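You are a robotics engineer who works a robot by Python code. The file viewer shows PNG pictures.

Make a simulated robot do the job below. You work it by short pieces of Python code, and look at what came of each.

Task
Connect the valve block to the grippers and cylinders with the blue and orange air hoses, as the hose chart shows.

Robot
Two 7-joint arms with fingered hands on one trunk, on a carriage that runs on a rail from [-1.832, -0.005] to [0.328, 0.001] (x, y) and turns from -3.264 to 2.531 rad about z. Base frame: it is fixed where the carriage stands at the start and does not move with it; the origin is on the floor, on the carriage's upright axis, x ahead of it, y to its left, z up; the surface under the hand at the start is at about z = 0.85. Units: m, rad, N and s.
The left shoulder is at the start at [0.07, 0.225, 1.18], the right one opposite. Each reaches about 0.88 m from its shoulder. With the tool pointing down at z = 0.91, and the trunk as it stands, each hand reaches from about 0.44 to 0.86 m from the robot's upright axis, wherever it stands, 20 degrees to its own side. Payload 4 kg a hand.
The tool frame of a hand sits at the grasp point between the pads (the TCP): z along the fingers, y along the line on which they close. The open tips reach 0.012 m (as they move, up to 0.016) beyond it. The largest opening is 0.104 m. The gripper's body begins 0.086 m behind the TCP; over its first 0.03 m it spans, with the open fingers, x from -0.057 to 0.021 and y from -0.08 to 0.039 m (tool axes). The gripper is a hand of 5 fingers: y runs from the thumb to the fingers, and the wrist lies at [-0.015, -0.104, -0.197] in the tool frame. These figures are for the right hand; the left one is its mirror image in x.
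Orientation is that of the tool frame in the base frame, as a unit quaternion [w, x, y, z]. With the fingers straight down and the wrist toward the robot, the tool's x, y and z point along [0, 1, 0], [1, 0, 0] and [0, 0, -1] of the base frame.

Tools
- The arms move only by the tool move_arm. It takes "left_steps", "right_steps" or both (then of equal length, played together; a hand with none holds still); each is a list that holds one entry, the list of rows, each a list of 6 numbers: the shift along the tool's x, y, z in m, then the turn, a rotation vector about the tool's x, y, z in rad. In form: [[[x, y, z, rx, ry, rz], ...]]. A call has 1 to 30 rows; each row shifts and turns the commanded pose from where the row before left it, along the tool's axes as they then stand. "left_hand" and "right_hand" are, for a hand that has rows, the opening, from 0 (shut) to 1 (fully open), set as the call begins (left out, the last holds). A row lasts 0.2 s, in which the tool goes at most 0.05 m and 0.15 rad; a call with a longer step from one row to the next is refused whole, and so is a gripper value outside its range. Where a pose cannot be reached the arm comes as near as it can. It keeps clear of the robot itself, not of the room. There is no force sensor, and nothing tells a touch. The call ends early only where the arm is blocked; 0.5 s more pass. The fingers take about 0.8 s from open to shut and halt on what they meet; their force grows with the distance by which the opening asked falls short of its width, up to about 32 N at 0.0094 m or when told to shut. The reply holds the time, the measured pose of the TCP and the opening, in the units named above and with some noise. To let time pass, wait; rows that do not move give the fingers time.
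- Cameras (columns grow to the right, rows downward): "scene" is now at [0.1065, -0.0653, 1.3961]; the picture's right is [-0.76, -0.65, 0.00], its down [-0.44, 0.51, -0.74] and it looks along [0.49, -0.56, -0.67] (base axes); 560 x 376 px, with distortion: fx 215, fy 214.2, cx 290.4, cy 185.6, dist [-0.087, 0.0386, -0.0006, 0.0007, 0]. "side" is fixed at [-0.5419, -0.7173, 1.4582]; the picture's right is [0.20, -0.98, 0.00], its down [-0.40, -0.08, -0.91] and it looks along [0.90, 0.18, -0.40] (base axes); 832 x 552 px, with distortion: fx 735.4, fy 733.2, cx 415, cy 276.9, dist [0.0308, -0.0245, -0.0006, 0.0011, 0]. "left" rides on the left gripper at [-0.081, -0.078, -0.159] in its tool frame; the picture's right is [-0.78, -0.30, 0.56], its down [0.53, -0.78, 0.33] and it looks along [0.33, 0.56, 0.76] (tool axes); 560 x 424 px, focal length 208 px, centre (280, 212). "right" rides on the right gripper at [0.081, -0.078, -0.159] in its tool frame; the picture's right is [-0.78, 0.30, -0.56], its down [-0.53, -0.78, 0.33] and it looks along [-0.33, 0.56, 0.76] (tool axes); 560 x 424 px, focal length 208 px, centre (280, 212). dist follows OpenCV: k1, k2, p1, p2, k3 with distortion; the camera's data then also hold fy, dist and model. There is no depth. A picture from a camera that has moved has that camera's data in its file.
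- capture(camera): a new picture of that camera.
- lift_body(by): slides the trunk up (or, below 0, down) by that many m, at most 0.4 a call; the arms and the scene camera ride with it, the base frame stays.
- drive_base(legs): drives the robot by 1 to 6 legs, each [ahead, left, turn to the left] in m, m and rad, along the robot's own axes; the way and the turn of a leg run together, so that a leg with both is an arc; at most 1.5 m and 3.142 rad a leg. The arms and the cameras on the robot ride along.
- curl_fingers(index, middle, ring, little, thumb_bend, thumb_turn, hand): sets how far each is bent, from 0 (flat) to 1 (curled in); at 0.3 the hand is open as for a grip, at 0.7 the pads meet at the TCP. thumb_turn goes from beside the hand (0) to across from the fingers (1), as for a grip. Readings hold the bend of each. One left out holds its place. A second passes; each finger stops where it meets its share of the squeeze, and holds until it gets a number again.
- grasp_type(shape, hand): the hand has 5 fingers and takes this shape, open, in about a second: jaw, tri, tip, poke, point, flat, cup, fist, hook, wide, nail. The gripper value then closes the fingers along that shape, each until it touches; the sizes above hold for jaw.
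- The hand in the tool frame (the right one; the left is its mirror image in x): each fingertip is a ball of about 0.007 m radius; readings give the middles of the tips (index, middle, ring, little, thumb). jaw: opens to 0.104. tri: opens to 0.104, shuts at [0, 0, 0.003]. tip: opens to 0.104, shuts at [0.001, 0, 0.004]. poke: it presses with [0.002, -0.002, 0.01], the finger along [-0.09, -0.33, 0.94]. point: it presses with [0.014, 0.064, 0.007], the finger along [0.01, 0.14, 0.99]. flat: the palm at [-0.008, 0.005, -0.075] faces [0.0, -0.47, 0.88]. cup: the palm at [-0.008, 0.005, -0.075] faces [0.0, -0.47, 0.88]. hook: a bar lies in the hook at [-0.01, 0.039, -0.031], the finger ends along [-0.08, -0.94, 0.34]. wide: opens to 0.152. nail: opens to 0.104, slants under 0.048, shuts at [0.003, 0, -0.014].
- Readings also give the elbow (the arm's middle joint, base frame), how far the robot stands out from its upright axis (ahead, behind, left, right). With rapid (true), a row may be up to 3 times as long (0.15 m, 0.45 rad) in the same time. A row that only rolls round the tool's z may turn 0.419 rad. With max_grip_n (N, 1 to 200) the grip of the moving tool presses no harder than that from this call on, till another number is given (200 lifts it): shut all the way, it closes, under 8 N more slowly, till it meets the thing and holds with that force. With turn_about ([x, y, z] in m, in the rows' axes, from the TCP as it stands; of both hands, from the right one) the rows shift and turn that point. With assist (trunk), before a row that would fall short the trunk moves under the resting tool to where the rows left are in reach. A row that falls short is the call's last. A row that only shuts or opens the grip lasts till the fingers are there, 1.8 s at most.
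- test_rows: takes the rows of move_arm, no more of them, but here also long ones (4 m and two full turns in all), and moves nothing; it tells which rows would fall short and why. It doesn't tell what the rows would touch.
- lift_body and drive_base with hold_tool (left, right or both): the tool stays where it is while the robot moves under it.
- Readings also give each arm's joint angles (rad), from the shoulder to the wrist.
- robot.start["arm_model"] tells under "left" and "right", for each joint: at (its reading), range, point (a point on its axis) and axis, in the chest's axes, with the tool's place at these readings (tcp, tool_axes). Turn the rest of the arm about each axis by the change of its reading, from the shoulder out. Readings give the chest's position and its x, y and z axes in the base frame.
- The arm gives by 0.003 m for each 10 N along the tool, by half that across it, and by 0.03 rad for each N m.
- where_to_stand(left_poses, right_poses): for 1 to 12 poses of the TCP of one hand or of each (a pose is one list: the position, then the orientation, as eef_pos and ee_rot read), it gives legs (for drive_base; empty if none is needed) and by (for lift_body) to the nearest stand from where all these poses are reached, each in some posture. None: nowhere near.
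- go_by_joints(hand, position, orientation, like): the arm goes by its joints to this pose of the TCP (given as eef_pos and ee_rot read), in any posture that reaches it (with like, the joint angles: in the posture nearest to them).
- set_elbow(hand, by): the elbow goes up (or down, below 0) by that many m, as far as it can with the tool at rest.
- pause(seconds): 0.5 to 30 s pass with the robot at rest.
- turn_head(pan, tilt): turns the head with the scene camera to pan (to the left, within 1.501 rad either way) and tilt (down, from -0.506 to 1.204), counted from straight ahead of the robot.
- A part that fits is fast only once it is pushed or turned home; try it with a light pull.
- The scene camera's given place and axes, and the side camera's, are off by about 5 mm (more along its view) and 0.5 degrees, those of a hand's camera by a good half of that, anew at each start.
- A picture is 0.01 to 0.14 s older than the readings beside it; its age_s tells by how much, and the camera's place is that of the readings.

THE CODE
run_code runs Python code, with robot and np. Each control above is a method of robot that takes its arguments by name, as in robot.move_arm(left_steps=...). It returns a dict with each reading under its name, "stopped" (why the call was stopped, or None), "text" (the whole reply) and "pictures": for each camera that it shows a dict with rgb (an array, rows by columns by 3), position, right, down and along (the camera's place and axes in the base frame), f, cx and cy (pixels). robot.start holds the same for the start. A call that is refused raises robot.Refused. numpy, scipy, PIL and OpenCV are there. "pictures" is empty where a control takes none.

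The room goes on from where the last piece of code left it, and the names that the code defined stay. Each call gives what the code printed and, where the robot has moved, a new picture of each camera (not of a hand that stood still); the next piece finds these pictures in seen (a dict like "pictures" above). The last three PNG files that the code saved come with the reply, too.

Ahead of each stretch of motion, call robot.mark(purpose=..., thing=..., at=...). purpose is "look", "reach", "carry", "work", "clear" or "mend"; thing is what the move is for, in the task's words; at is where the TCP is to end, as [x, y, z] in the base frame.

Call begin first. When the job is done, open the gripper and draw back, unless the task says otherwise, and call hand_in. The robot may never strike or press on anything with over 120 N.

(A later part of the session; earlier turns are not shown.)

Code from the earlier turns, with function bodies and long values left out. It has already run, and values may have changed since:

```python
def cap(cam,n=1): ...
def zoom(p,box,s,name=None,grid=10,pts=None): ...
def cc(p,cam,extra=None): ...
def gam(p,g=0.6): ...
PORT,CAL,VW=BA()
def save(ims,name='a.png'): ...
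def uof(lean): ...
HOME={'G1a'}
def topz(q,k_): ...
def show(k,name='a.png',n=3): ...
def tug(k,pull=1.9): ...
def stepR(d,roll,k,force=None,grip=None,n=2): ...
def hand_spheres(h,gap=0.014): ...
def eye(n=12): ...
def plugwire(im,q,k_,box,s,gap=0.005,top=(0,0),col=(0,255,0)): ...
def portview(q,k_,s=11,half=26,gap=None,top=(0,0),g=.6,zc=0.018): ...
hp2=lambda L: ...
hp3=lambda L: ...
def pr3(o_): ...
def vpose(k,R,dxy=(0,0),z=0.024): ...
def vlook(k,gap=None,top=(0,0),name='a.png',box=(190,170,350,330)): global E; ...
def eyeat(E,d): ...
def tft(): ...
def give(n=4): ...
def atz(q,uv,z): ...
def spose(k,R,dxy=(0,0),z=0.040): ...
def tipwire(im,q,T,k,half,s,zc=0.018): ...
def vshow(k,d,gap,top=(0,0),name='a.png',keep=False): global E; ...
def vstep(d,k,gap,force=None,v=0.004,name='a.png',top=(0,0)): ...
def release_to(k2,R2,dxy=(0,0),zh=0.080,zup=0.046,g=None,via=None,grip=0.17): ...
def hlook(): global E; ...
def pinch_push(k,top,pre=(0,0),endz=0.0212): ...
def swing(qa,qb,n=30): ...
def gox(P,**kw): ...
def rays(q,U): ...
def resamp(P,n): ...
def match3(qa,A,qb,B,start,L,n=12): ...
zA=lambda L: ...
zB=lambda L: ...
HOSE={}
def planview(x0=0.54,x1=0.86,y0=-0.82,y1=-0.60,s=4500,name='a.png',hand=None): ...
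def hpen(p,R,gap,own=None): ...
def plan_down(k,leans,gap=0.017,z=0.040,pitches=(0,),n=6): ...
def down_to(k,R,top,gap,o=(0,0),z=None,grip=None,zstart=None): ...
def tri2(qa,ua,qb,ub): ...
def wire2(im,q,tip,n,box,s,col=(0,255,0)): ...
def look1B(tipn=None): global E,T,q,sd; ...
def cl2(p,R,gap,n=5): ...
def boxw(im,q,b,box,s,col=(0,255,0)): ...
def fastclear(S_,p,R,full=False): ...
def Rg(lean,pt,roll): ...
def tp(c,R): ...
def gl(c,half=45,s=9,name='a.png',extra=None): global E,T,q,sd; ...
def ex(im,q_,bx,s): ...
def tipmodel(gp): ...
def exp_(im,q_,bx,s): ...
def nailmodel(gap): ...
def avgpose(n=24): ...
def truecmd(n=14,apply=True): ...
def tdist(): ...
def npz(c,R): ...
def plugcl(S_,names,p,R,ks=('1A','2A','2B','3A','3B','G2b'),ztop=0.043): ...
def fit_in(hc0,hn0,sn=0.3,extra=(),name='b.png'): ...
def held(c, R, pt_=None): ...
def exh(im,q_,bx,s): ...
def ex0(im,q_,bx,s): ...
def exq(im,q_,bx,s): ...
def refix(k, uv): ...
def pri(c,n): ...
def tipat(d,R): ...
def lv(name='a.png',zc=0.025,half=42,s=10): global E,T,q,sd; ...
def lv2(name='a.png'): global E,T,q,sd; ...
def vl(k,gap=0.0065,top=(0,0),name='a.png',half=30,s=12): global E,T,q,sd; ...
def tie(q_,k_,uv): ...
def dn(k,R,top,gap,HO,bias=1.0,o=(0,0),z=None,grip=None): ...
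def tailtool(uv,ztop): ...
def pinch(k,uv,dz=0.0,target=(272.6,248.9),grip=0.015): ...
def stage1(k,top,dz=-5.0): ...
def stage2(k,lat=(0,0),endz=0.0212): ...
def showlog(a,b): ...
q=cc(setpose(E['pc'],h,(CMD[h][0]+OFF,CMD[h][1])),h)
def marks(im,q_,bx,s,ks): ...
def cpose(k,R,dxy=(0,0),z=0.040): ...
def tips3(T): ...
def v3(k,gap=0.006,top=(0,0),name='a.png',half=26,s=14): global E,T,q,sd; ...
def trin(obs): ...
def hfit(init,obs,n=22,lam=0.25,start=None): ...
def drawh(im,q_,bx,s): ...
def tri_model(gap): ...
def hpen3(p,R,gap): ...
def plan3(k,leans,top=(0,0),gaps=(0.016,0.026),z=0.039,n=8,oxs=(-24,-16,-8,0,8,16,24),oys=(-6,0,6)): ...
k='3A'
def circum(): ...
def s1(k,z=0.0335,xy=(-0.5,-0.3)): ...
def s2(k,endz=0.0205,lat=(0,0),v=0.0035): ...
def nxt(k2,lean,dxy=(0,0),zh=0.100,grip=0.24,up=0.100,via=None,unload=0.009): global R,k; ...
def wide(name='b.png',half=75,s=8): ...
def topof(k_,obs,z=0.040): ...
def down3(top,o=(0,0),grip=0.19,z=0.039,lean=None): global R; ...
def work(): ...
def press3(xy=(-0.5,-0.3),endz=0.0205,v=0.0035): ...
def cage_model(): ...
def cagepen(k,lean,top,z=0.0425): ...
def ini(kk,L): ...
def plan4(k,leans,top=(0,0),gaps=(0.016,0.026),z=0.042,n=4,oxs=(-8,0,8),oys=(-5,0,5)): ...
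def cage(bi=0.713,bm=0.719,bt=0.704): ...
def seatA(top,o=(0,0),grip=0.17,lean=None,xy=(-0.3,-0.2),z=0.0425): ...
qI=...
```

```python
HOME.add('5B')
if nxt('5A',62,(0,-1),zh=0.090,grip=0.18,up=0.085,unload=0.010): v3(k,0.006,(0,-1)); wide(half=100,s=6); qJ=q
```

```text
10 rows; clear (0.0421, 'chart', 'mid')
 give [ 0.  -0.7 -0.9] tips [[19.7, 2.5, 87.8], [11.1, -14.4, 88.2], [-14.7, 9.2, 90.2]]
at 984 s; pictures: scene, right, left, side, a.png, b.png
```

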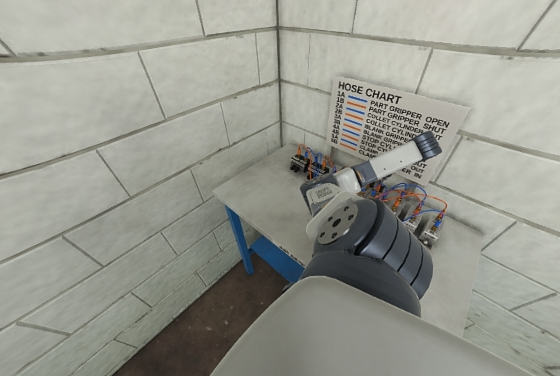

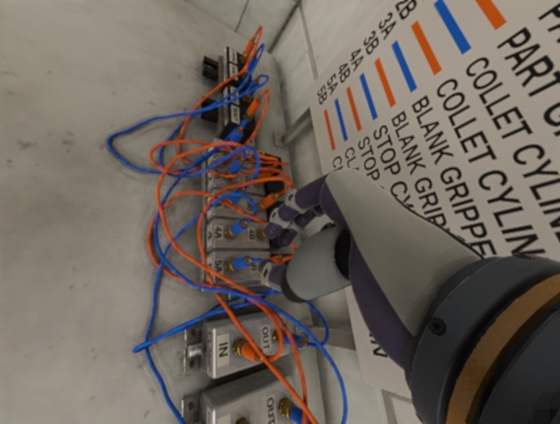

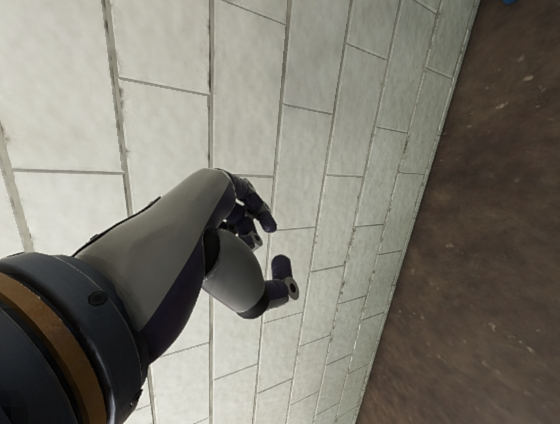

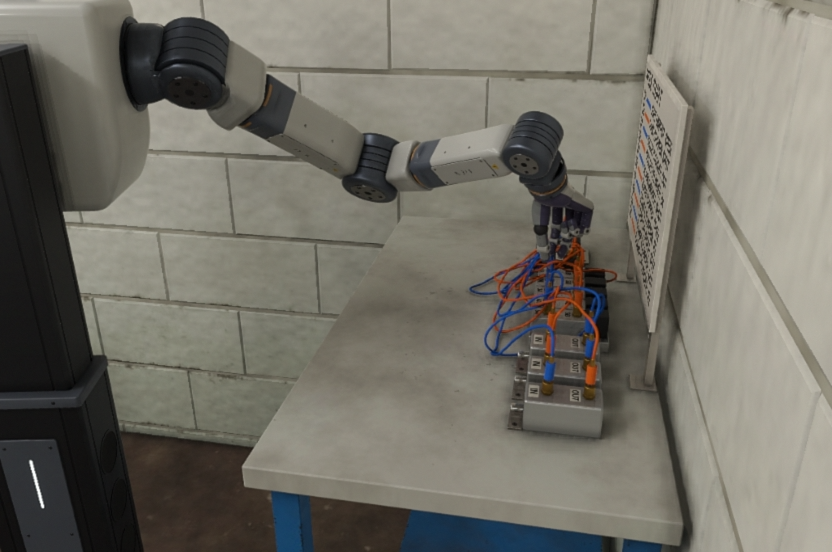

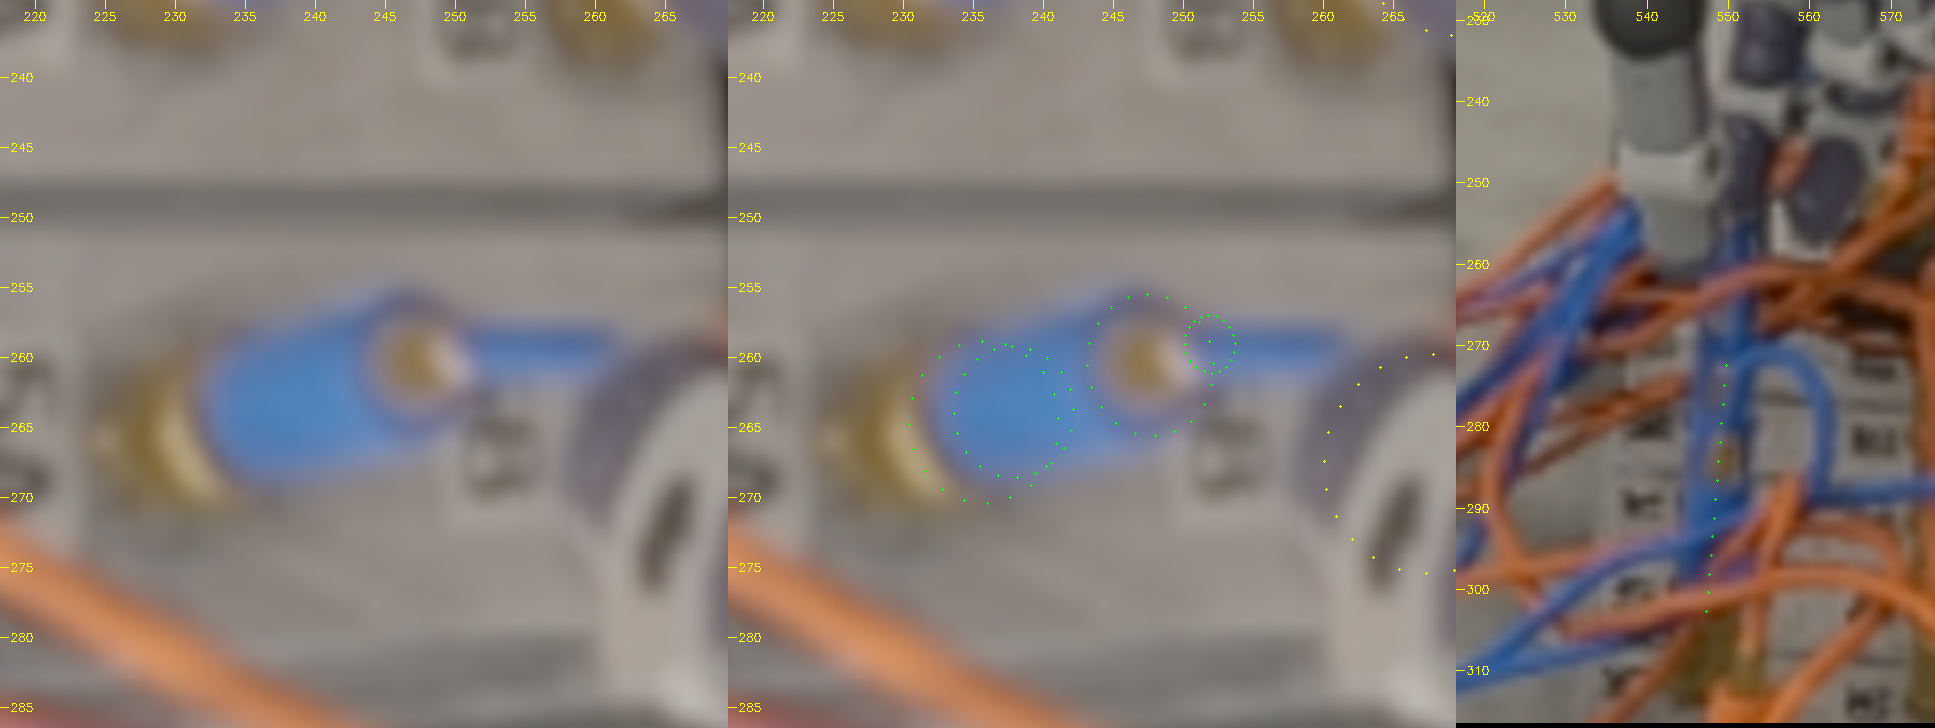

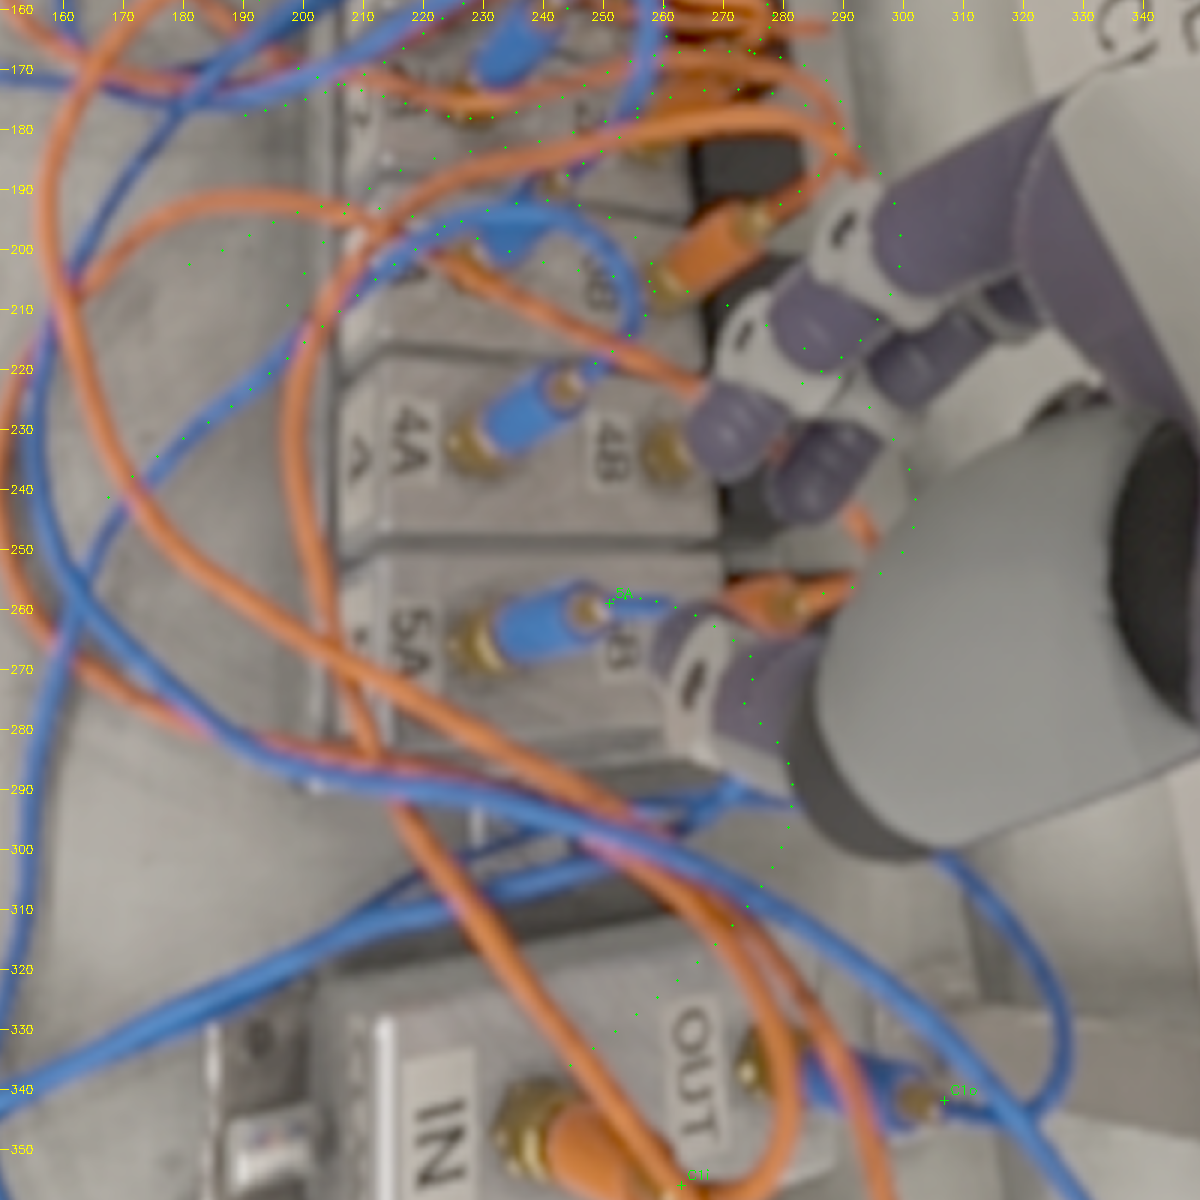

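```python
seatA((0.0,-0.7),o=(0,0),grip=0.17)
```

```text
[ 1.3  1.  -1.5]
 give [ 1.3  1.  -1.5] tips [[19.8, 3.2, 40.0], [12.2, -12.1, 41.1], [-13.7, 10.2, 42.1]]
 tips idx [6.  5.7 3.1] mid [-10.6   4.3   1.7] thumb [ 0.  -7.9  3.7] bend [0.71, 0.71, 0.95, 0.96, 0.69, 1.0]
 cage centre [-2.   1.1] R 9.2 z [3.1 1.7 3.7]
 tips idx [4.9 4.9 2.9] mid [-9.9  3.9  1.3] thumb [-1.8 -9.4 -0.1] bend [0.71, 0.72, 0.95, 0.96, 0.64, 1.0]
 cage centre [-2.2 -0.5] R 8.9 z [ 2.9  1.3 -0.1]
 tips z 37.2  ~11 N
 give [ 0.1 -1.2  3.2] tips [[7.1, 3.9, 36.9], [-0.7, -8.7, 38.5], [-8.7, 4.7, 39.9]]
 cage centre [-2.2 -0.5] R 8.9 z [ 2.9  1.3 -0.1]
 cage off axis [-0.6  0.5]
at 989 s; pictures: scene, right, side, b.png, a.png
```

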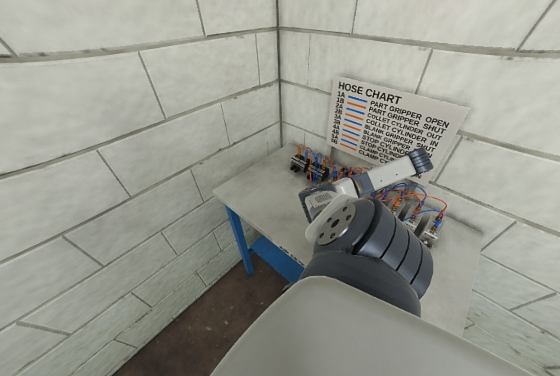

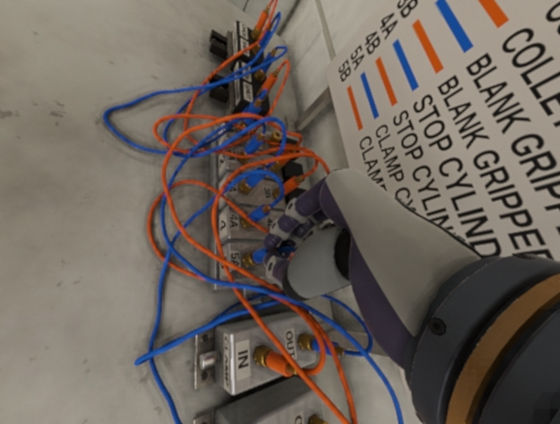

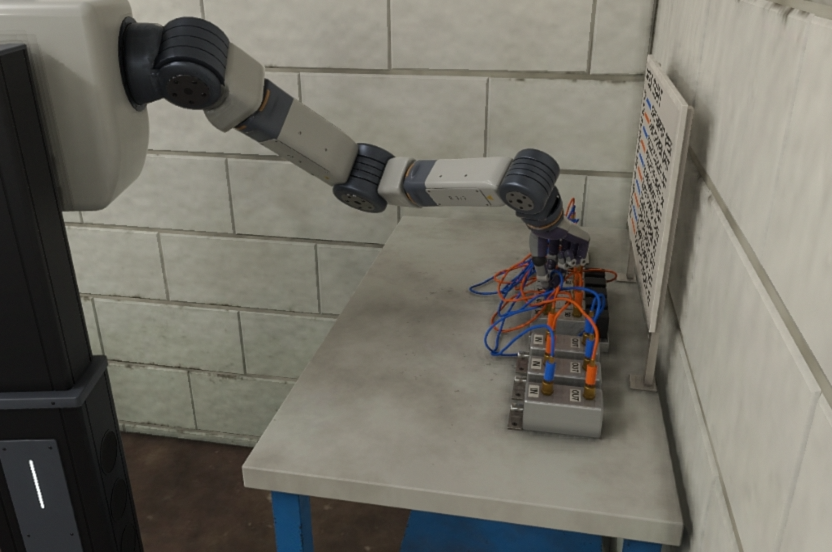

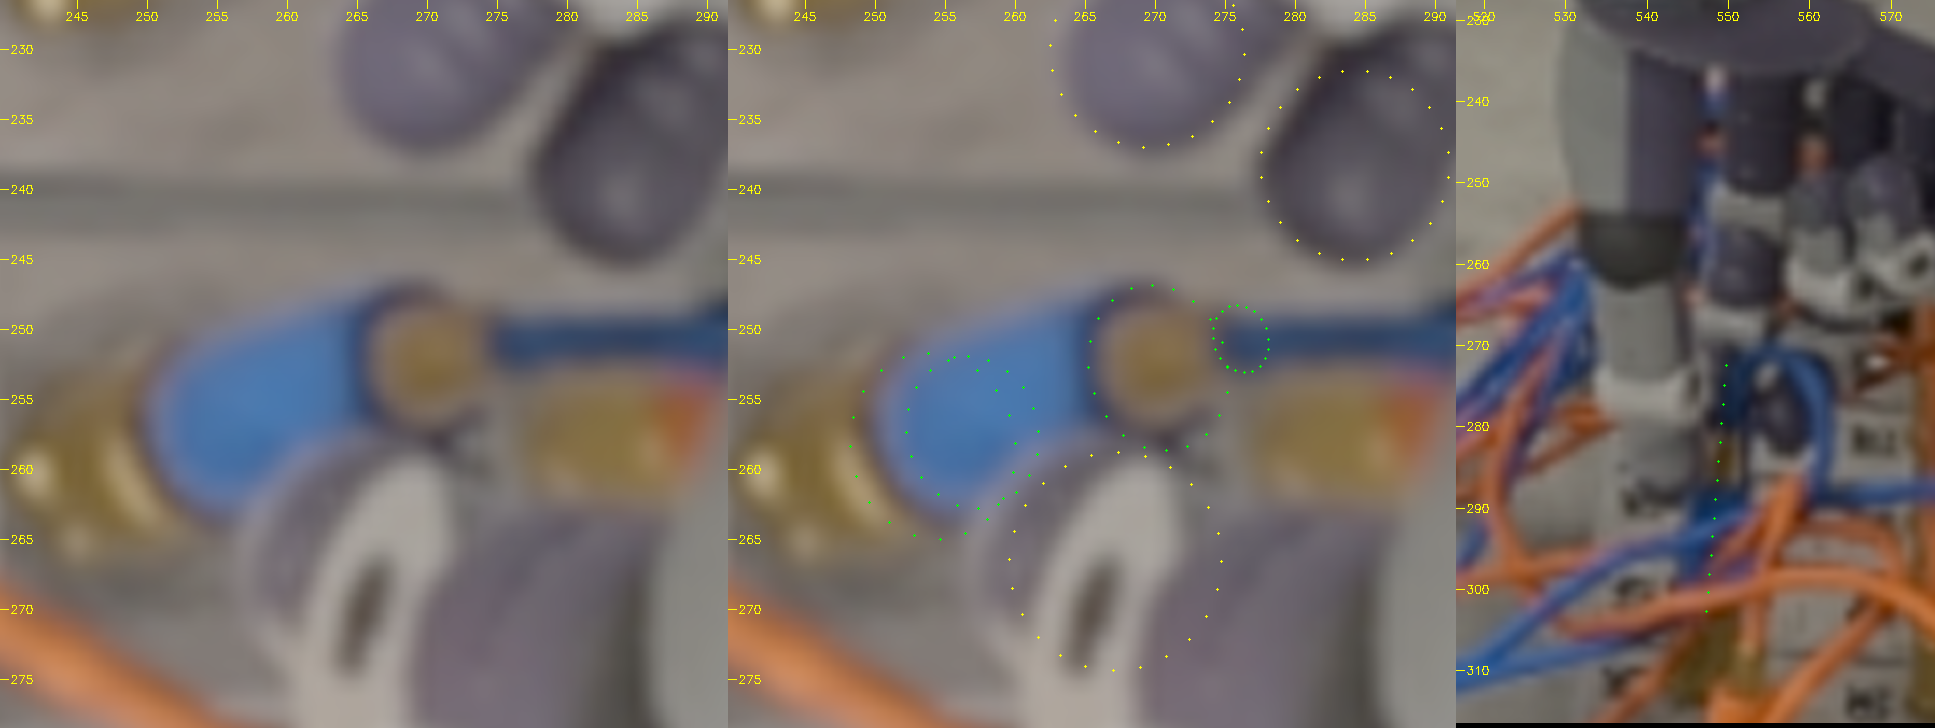

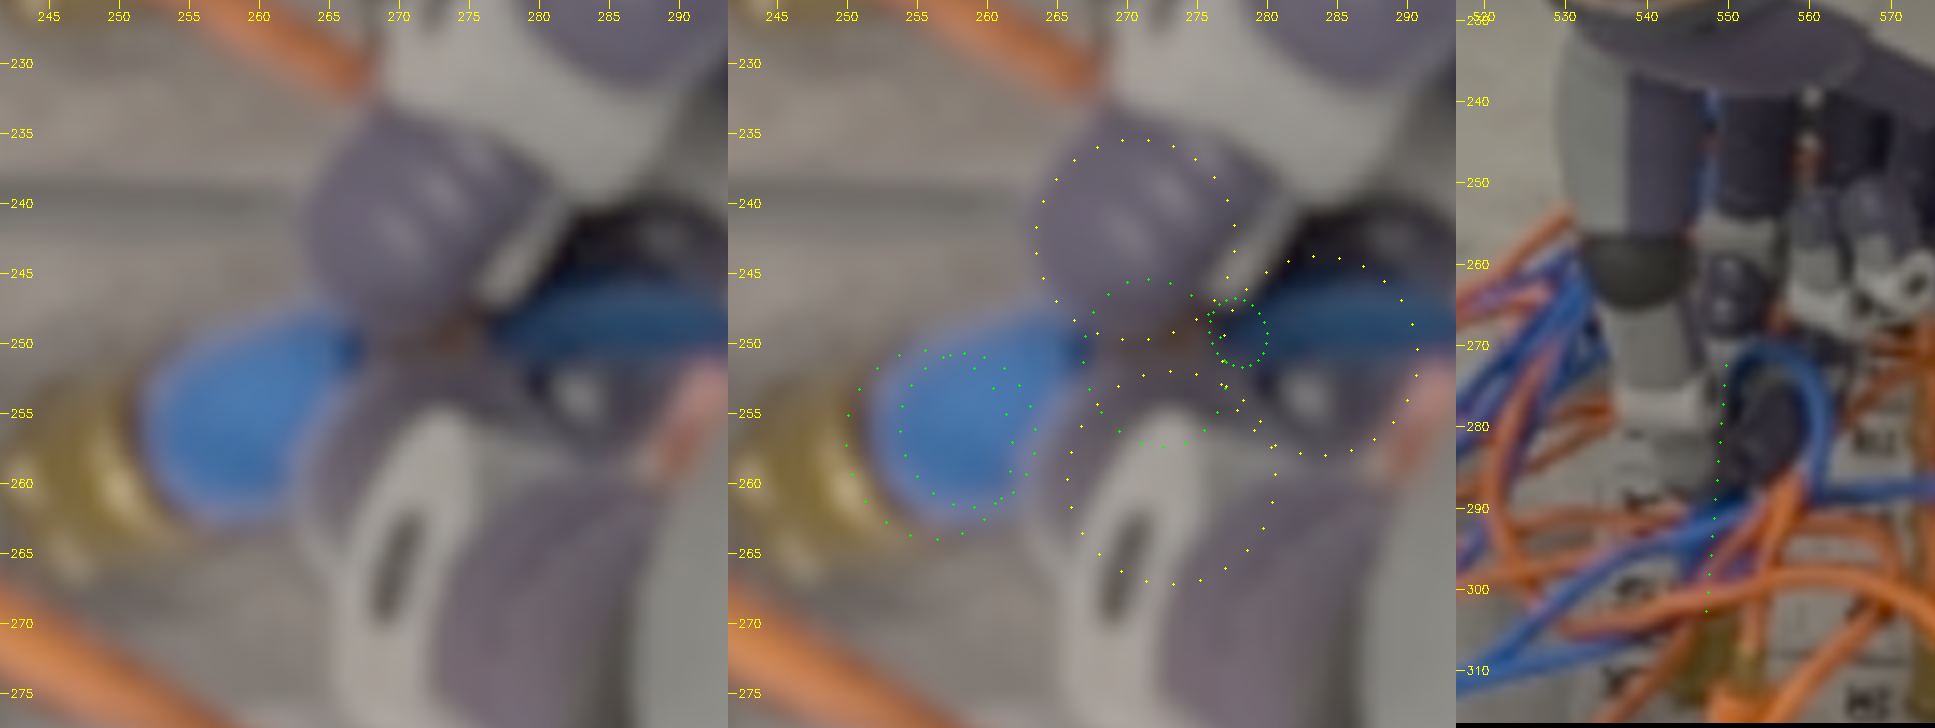

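```python
g=s2(k,lat=(0.3,-0.2),v=0.004,endz=0.0205); v3(k,0.0,(0,0))
```

```text
tips idx [6.2 5.6 3.1] mid [-11.8   0.9   0.4] thumb [-2.4 -8.3  2.4] bend [0.71, 0.72, 0.95, 0.96, 0.68, 1.0]
 cage centre [-2.3  1.2] R 9.5 z [3.1 0.4 2.4]
 tips z 31.1  ~35 N
 give [ 0.9  0.4 10.6] tips [[9.0, 5.3, 30.6], [-3.6, -8.4, 33.3], [-7.3, 4.3, 31.3]]
at 991 s; pictures: scene, right, side, a.png
```

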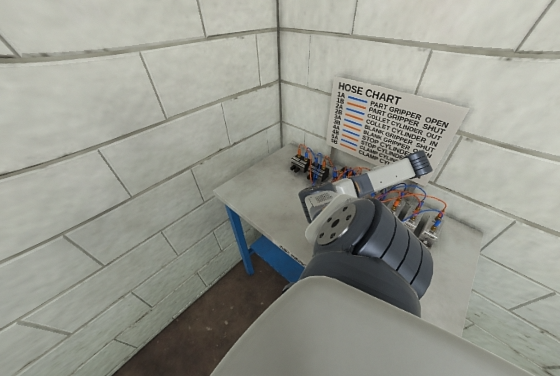

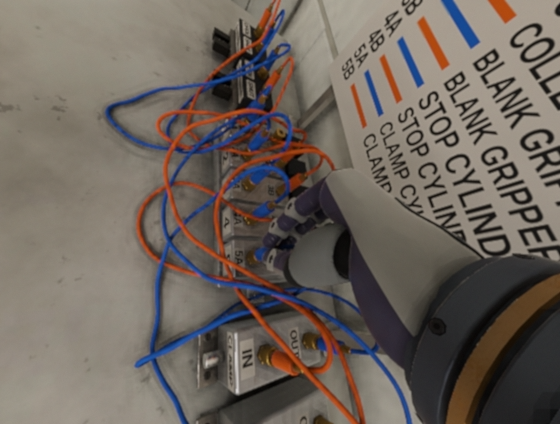

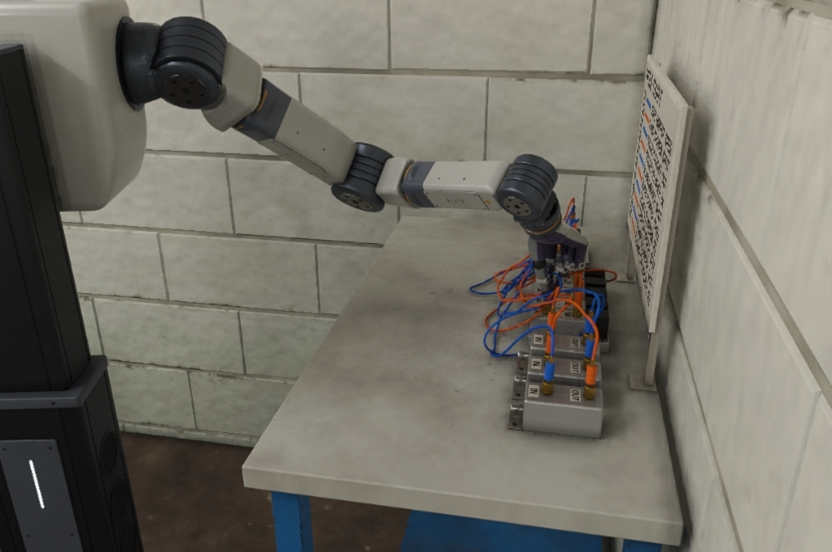

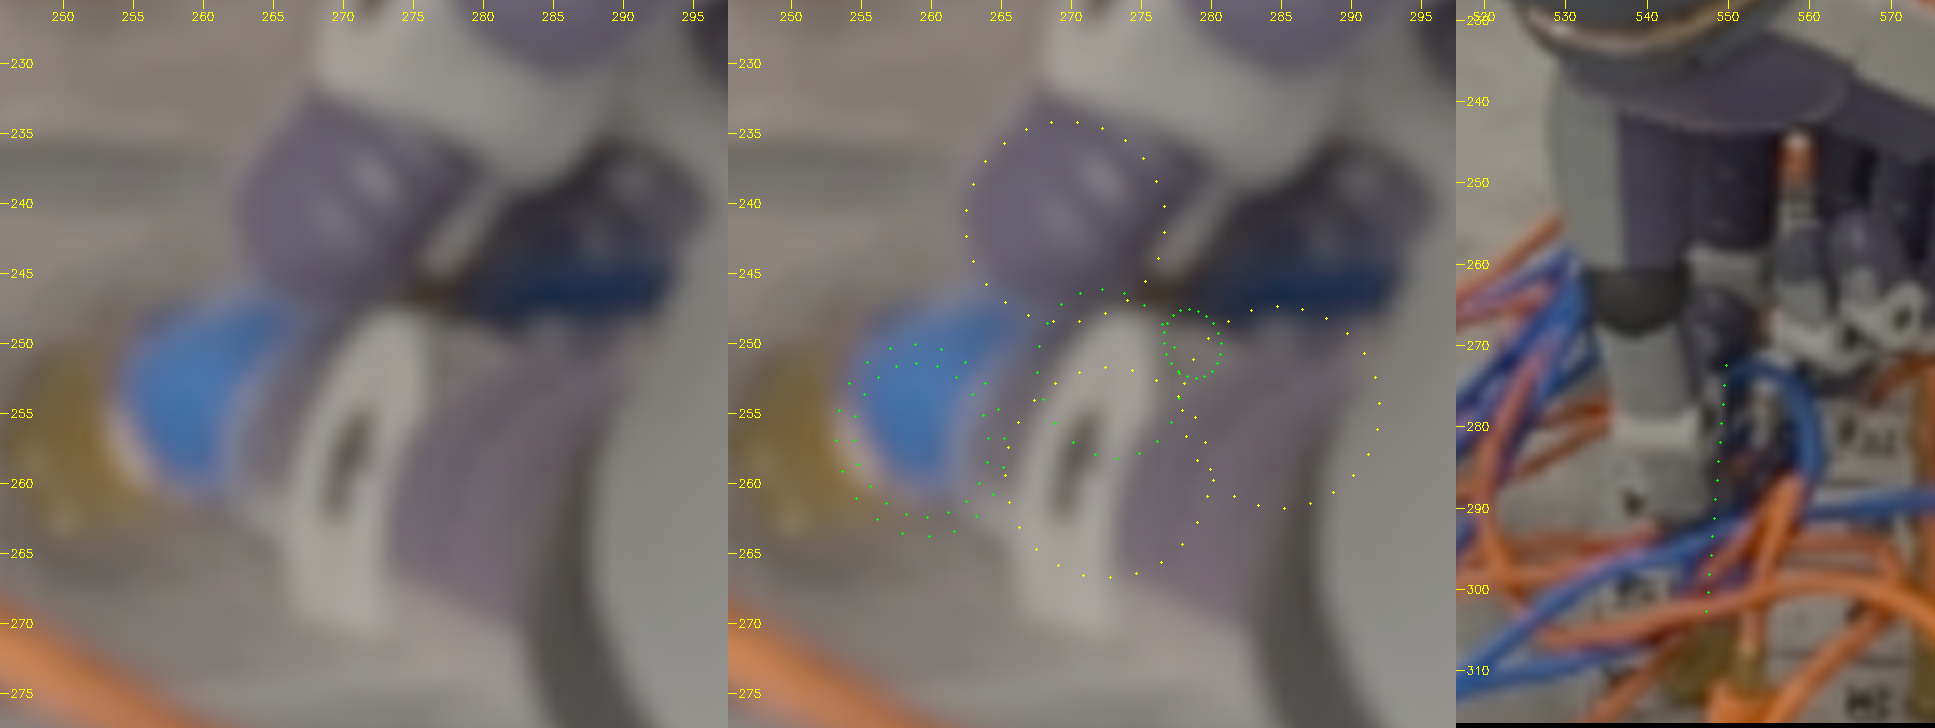

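```python
HOME.add('5A')
KS=['C1i','C1o','C2i','C2o','C3i','C3o']
bx=(170,270,410,424); save([marks(zoom(gam(qI,.55),bx,7,grid=10),qI,bx,7,KS)],'a.png')
bx=(190,270,380,424); save([marks(zoom(gam(qJ,.55),bx,7,grid=10),qJ,bx,7,KS)],'b.png')
sdd=cc(cap('side',30),'side',VW['side']); bx=(475,265,620,400); save([marks(zoom(gam(sdd,.7),bx,9,grid=10),sdd,bx,9,KS)],'c.png')
```

```text
at 991 s; pictures: a.png, b.png, c.png
```

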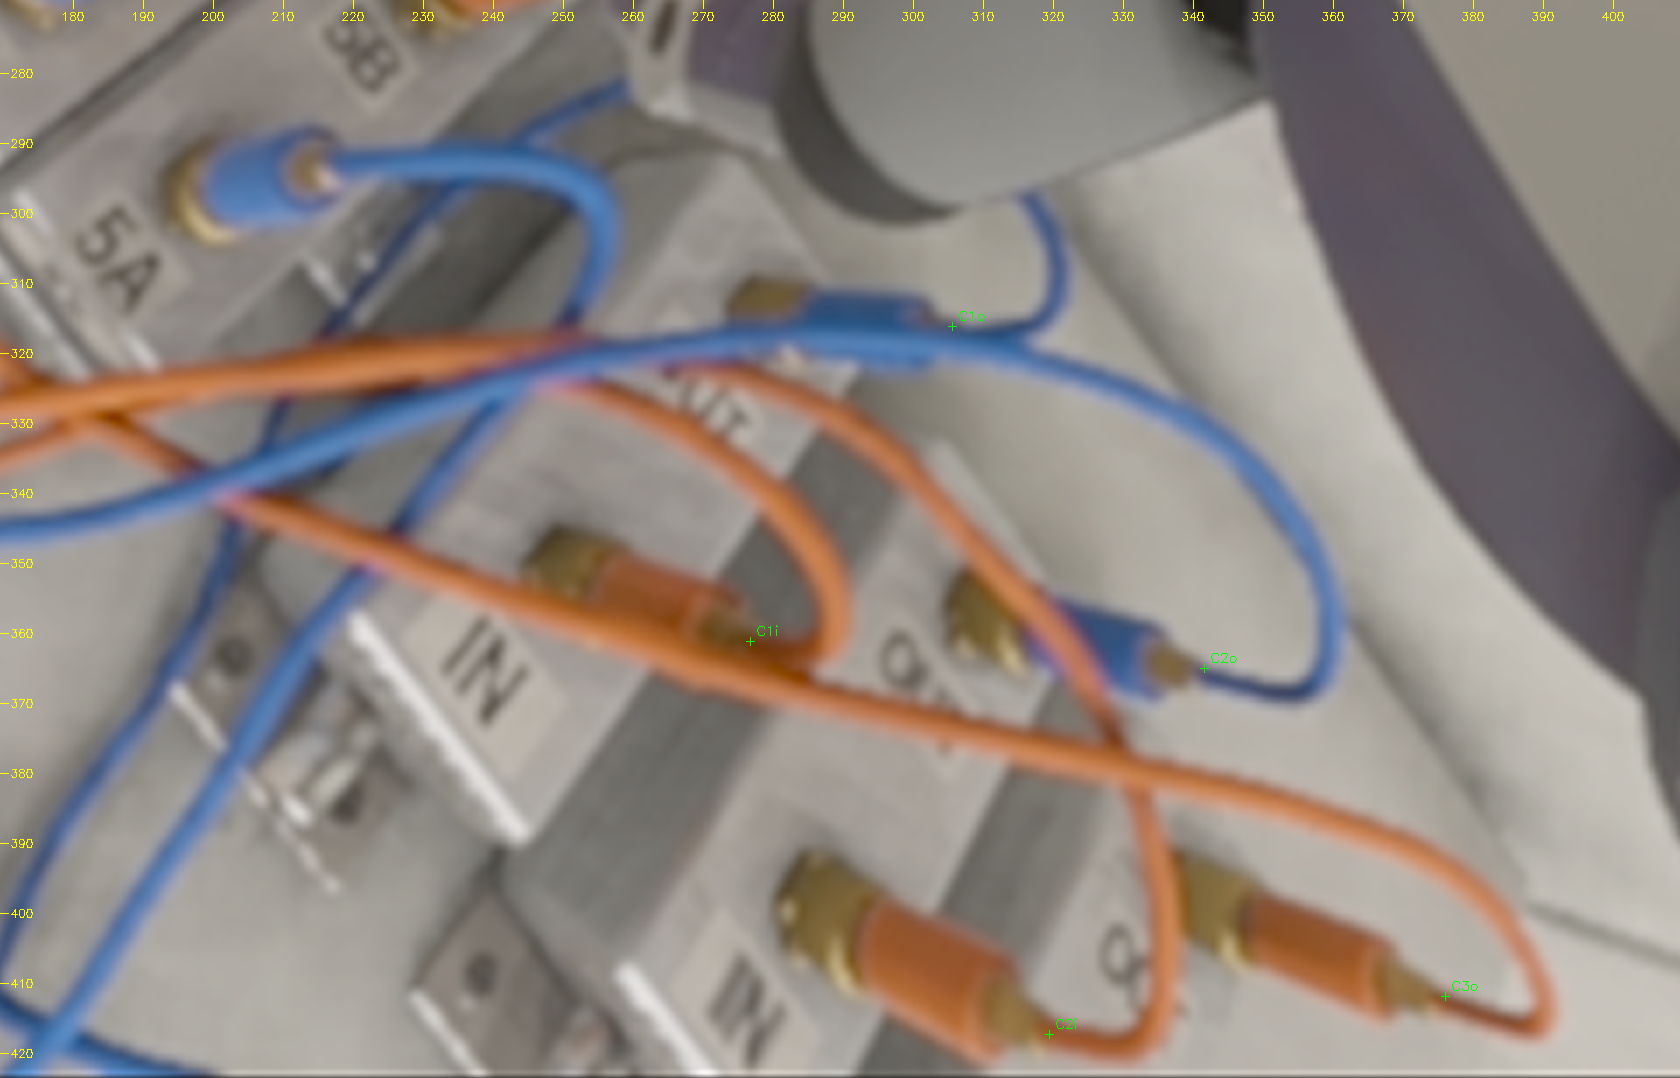

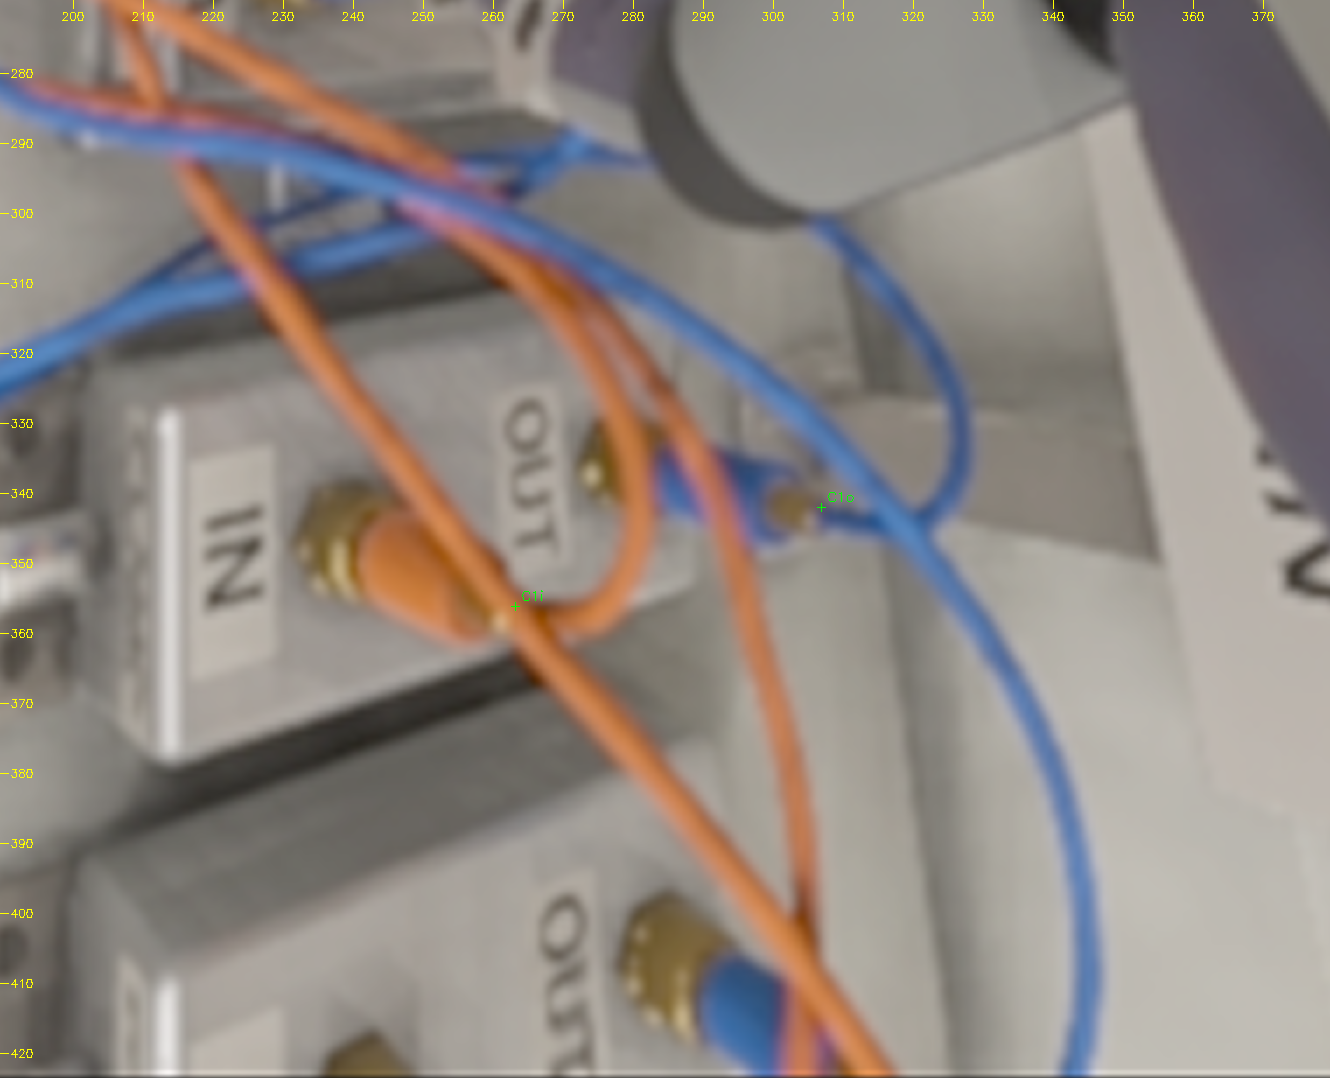

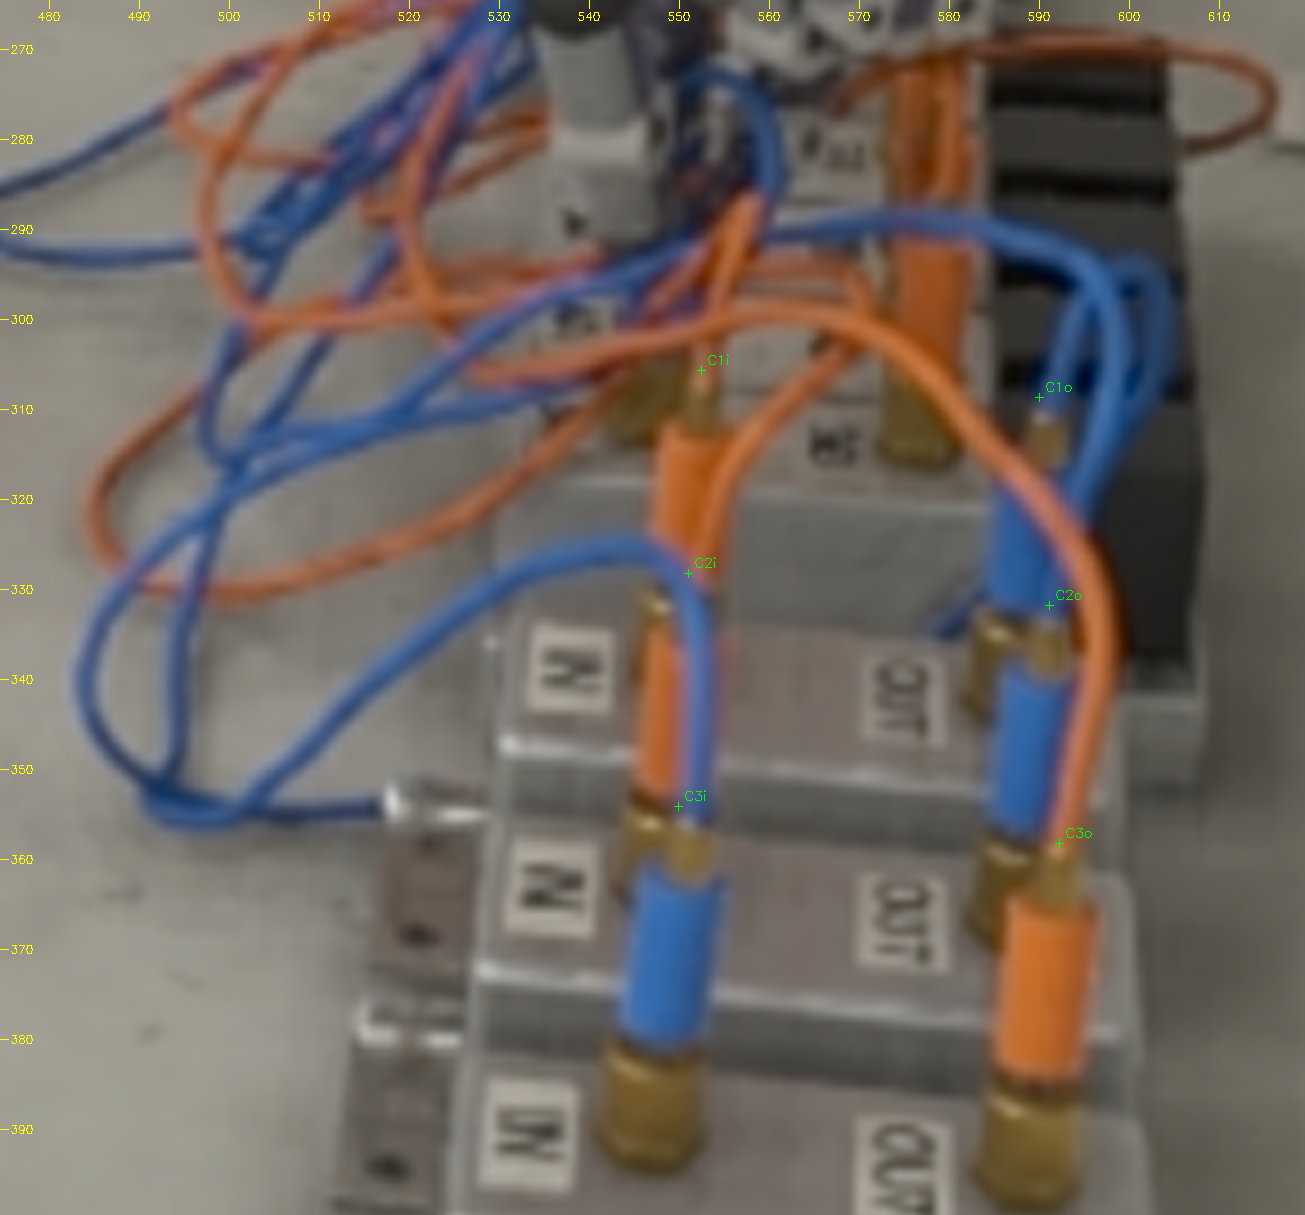

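```python
for kk in ('2A','2B','3A','3B','4A'): HOSE.pop(kk,None)
HOSE['C1i']=hfit(ini('C1i',[(0,0,41),(3,-1,54),(14,-5,64),(30,-6,64),(45,-2,56),(60,8,44),(72,22,28),(80,38,8)]),
  [(qI,[(277,362),(285,362.5),(289,358),(287,349),(279,339),(266,329),(250,323),(225,322),(200,326),(175,334)]),(qJ,[(262,357),(272,358),(279,352),(281,340),(278,325),(270,311),(255,301),(235,292),(215,286),(195,282)]),(sdd,[(553,301),(555,292),(558,287),(552,293),(545,302)])])
HOSE['C1o']=hfit(ini('C1o',[(0,0,41),(2,-2,54),(12,-10,60),(24,-16,50),(34,-18,30),(42,-14,5),(46,-4,-20),(48,10,-45)]),
  [(qI,[(305,317),(315,317),(320,312),(320.5,305),(316.5,297.5)]),(qJ,[(307,343),(316,344),(324,342),(327,333),(324,321),(315,309),(306,301),(283,292)]),(sdd,[(592,305),(595,297),(600,294),(604,298),(603,308),(598,317)])])
HOSE['C2i']=hfit(ini('C2i',[(0,0,41),(3,-2,54),(16,-8,64),(36,-18,66),(58,-26,64),(82,-28,60),(108,-18,52),(130,0,46),(150,25,42)]),
  [(qI,[(319,417),(330,419),(335,414),(336,402),(333,386),(326,367),(313,351),(298,334),(283,325),(265,321),(240,319),(215,322),(185,326)]),(qJ,[(303,423),(305,400),(301,372),(295,348),(288,330),(276,313),(255,296),(230,283),(208,270)]),(sdd,[(553,325),(556,315),(563,307),(570,301),(570,296),(562,294),(535,295),(515,299)])])
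HOSE['C2o']=hfit(ini('C2o',[(0,0,41),(3,-2,55),(16,-8,68),(38,-12,74),(62,-6,74),(86,12,70),(108,36,62),(128,62,50),(146,86,34)]),
  [(qI,[(342,366),(352,368.5),(358,367),(360,358),(356,346),(345,333),(328,324),(305,319),(280,318.5),(255,321.5),(230,328),(205,337),(180,344)]),(qJ,[(343,423),(345,405),(342,383),(333,362),(320,343),(302,326),(280,310),(255,298),(228,291),(200,286)]),(sdd,[(593,325),(597,313),(598,301),(594,294),(585,290),(572,289.5),(555,291),(538,296),(525,304)])])
HOSE['C3o']=hfit(ini('C3o',[(0,0,41),(3,-2,55),(16,-5,68),(40,0,74),(70,10,72),(105,24,66),(140,42,58),(175,62,46),(205,80,34)]),
  [(qI,[(376,412),(385,416),(390,415),(388,406),(380,396),(365,388),(340,381),(310,374),(280,367),(250,358),(225,349),(200,339),(180,328)]),(qJ,[(315,423),(300,402),(280,377),(262,355),(245,333),(228,310),(215,292)]),(sdd,[(594,348),(597,336),(595,325),(587,315),(578,305),(568,300),(555,300),(540,304),(528,306)])])
HOSE['C3i']=hfit(ini('C3i',[(0,-1,41),(2,-2,55),(12,0,68),(30,14,68),(46,32,52),(60,52,28),(72,70,0),(86,84,-30)]),[(sdd,[(552,350),(552.5,338),(550,329),(544,325.5),(533,328),(522,335),(511,345),(502,354)])])
for kk in KS: print(kk,((HOSE[kk][::5]-PORT[kk])*1e3).round().astype(int).tolist())
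planview(x0=0.31,x1=0.65,s=4500)
for kk in KS:
    print(kk); plan4(kk,[-45,-30,-15,0,15,30,45,60],n=3)
```

```text
rms px 0.58
 rms px 0.31
 rms px 0.51
 rms px 0.4
 rms px 0.34
 rms px 0.07
C1i [[-1, 0, 41], [0, -1, 55], [7, -4, 66], [21, -7, 65], [33, -7, 58], [43, -4, 49], [50, 2, 39], [56, 7, 27], [61, 13, 15], [66, 22, 6], [72, 33, -1], [79, 44, -5]]
C1o [[-1, 0, 41], [-1, -2, 54], [2, -8, 64], [12, -15, 61], [21, -20, 53], [28, -22, 42], [36, -22, 31], [42, -21, 20], [47, -18, 8], [51, -14, -3], [54, -8, -15], [55, -3, -27]]
C2i [[0, 0, 41], [3, -5, 61], [19, -15, 69], [38, -23, 69], [58, -26, 65], [78, -26, 60], [97, -23, 53], [113, -13, 45], [128, -1, 36], [140, 14, 28], [152, 29, 20], [162, 46, 12]]
C2o [[-1, 0, 41], [-2, -3, 62], [15, -7, 73], [36, -8, 78], [57, -4, 75], [76, 5, 71], [92, 18, 65], [106, 32, 57], [119, 47, 49], [129, 63, 39], [136, 80, 27], [141, 95, 13]]
C3i [[0, -1, 41], [5, -3, 56], [16, 0, 67], [29, 7, 69], [40, 17, 63], [48, 26, 54], [54, 36, 43], [60, 44, 31], [64, 53, 18], [69, 60, 6], [74, 68, -7], [79, 76, -20]]
C3o [[0, 0, 41], [6, -2, 64], [30, -3, 71], [53, 7, 76], [76, 16, 77], [98, 28, 76], [119, 40, 69], [138, 52, 58], [157, 64, 46], [176, 74, 32], [195, 83, 19], [215, 93, 7]]
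C1i
   (15.4, 60, 0.016, (0, 0), 1.3, ('C1i', 'index'), 'cage', 4.1, 'upper', 9.1)
   (19.0, -15, 0.016, (8, -5), 1.1, ('C2i', 'index'), 'cage', 6.7, 'upper', 13.5)
   (19.1, 0, 0.026, (-8, -5), 2.3, ('C2i', 'index'), 'cage', 4.0, 'upper', 11.6)
C1o
   (4.8, -45, 0.016, (8, 5), -2.4, ('C2o', 'thumb'), 'cage', 0, 'upper', 7.4)
   (7.1, 0, 0.026, (-8, 5), -2.3, ('C2i', 'thumb'), 'cage', 0, 'upper', 13.8)
   (7.8, -15, 0.026, (-8, 5), -1.3, ('C2i', 'thumb'), 'cage', 0, 'upper', 8.9)
C2i
   (1.0, -45, 0.016, (0, 0), -5.7, ('C2i', 'index'), 'cage', 0, 'upper', 0)
   (1.0, -30, 0.016, (0, 0), -3.0, ('C2i', 'index'), 'cage', 0, 'upper', 0)
   (2.1, -15, 0.016, (-8, 5), -5.2, ('C2i', 'thumb'), 'cage', 0, 'upper', 1.6)
C2o
   (4.6, -30, 0.016, (8, 0), -2.8, ('C2o', 'mid'), 'cage', 0, 'upper', 10.7)
   (4.7, -45, 0.026, (8, 0), -5.0, ('C2o', 'thumb'), 'cage', 0, 'upper', 10.1)
   (7.1, -15, 0.016, (8, 5), -1.2, ('C3o', 'thumb'), 'cage', 0, 'upper', 7.2)
C3i
   (1.0, -30, 0.016, (0, 0), -4.5, ('C3i', 'thumb'), 'cage', 0, 'upper', 0)
   (1.0, -15, 0.016, (0, 0), -6.1, ('C3i', 'index'), 'cage', 0, 'upper', 0)
   (1.0, 0, 0.016, (0, 0), -4.3, ('C3i', 'index'), 'cage', 0, 'upper', 0)
C3o
   (1.0, -45, 0.016, (0, 0), -3.2, ('C3o', 'thumb'), 'cage', 0, 'upper', 0)
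   (1.0, -30, 0.016, (0, 0), -5.8, ('C3o', 'thumb'), 'cage', 0, 'upper', 0)
   (1.0, -15, 0.016, (0, 0), -6.0, ('C3o', 'index'), 'cage', 0, 'upper', 0)
at 991 s; pictures: a.png
```

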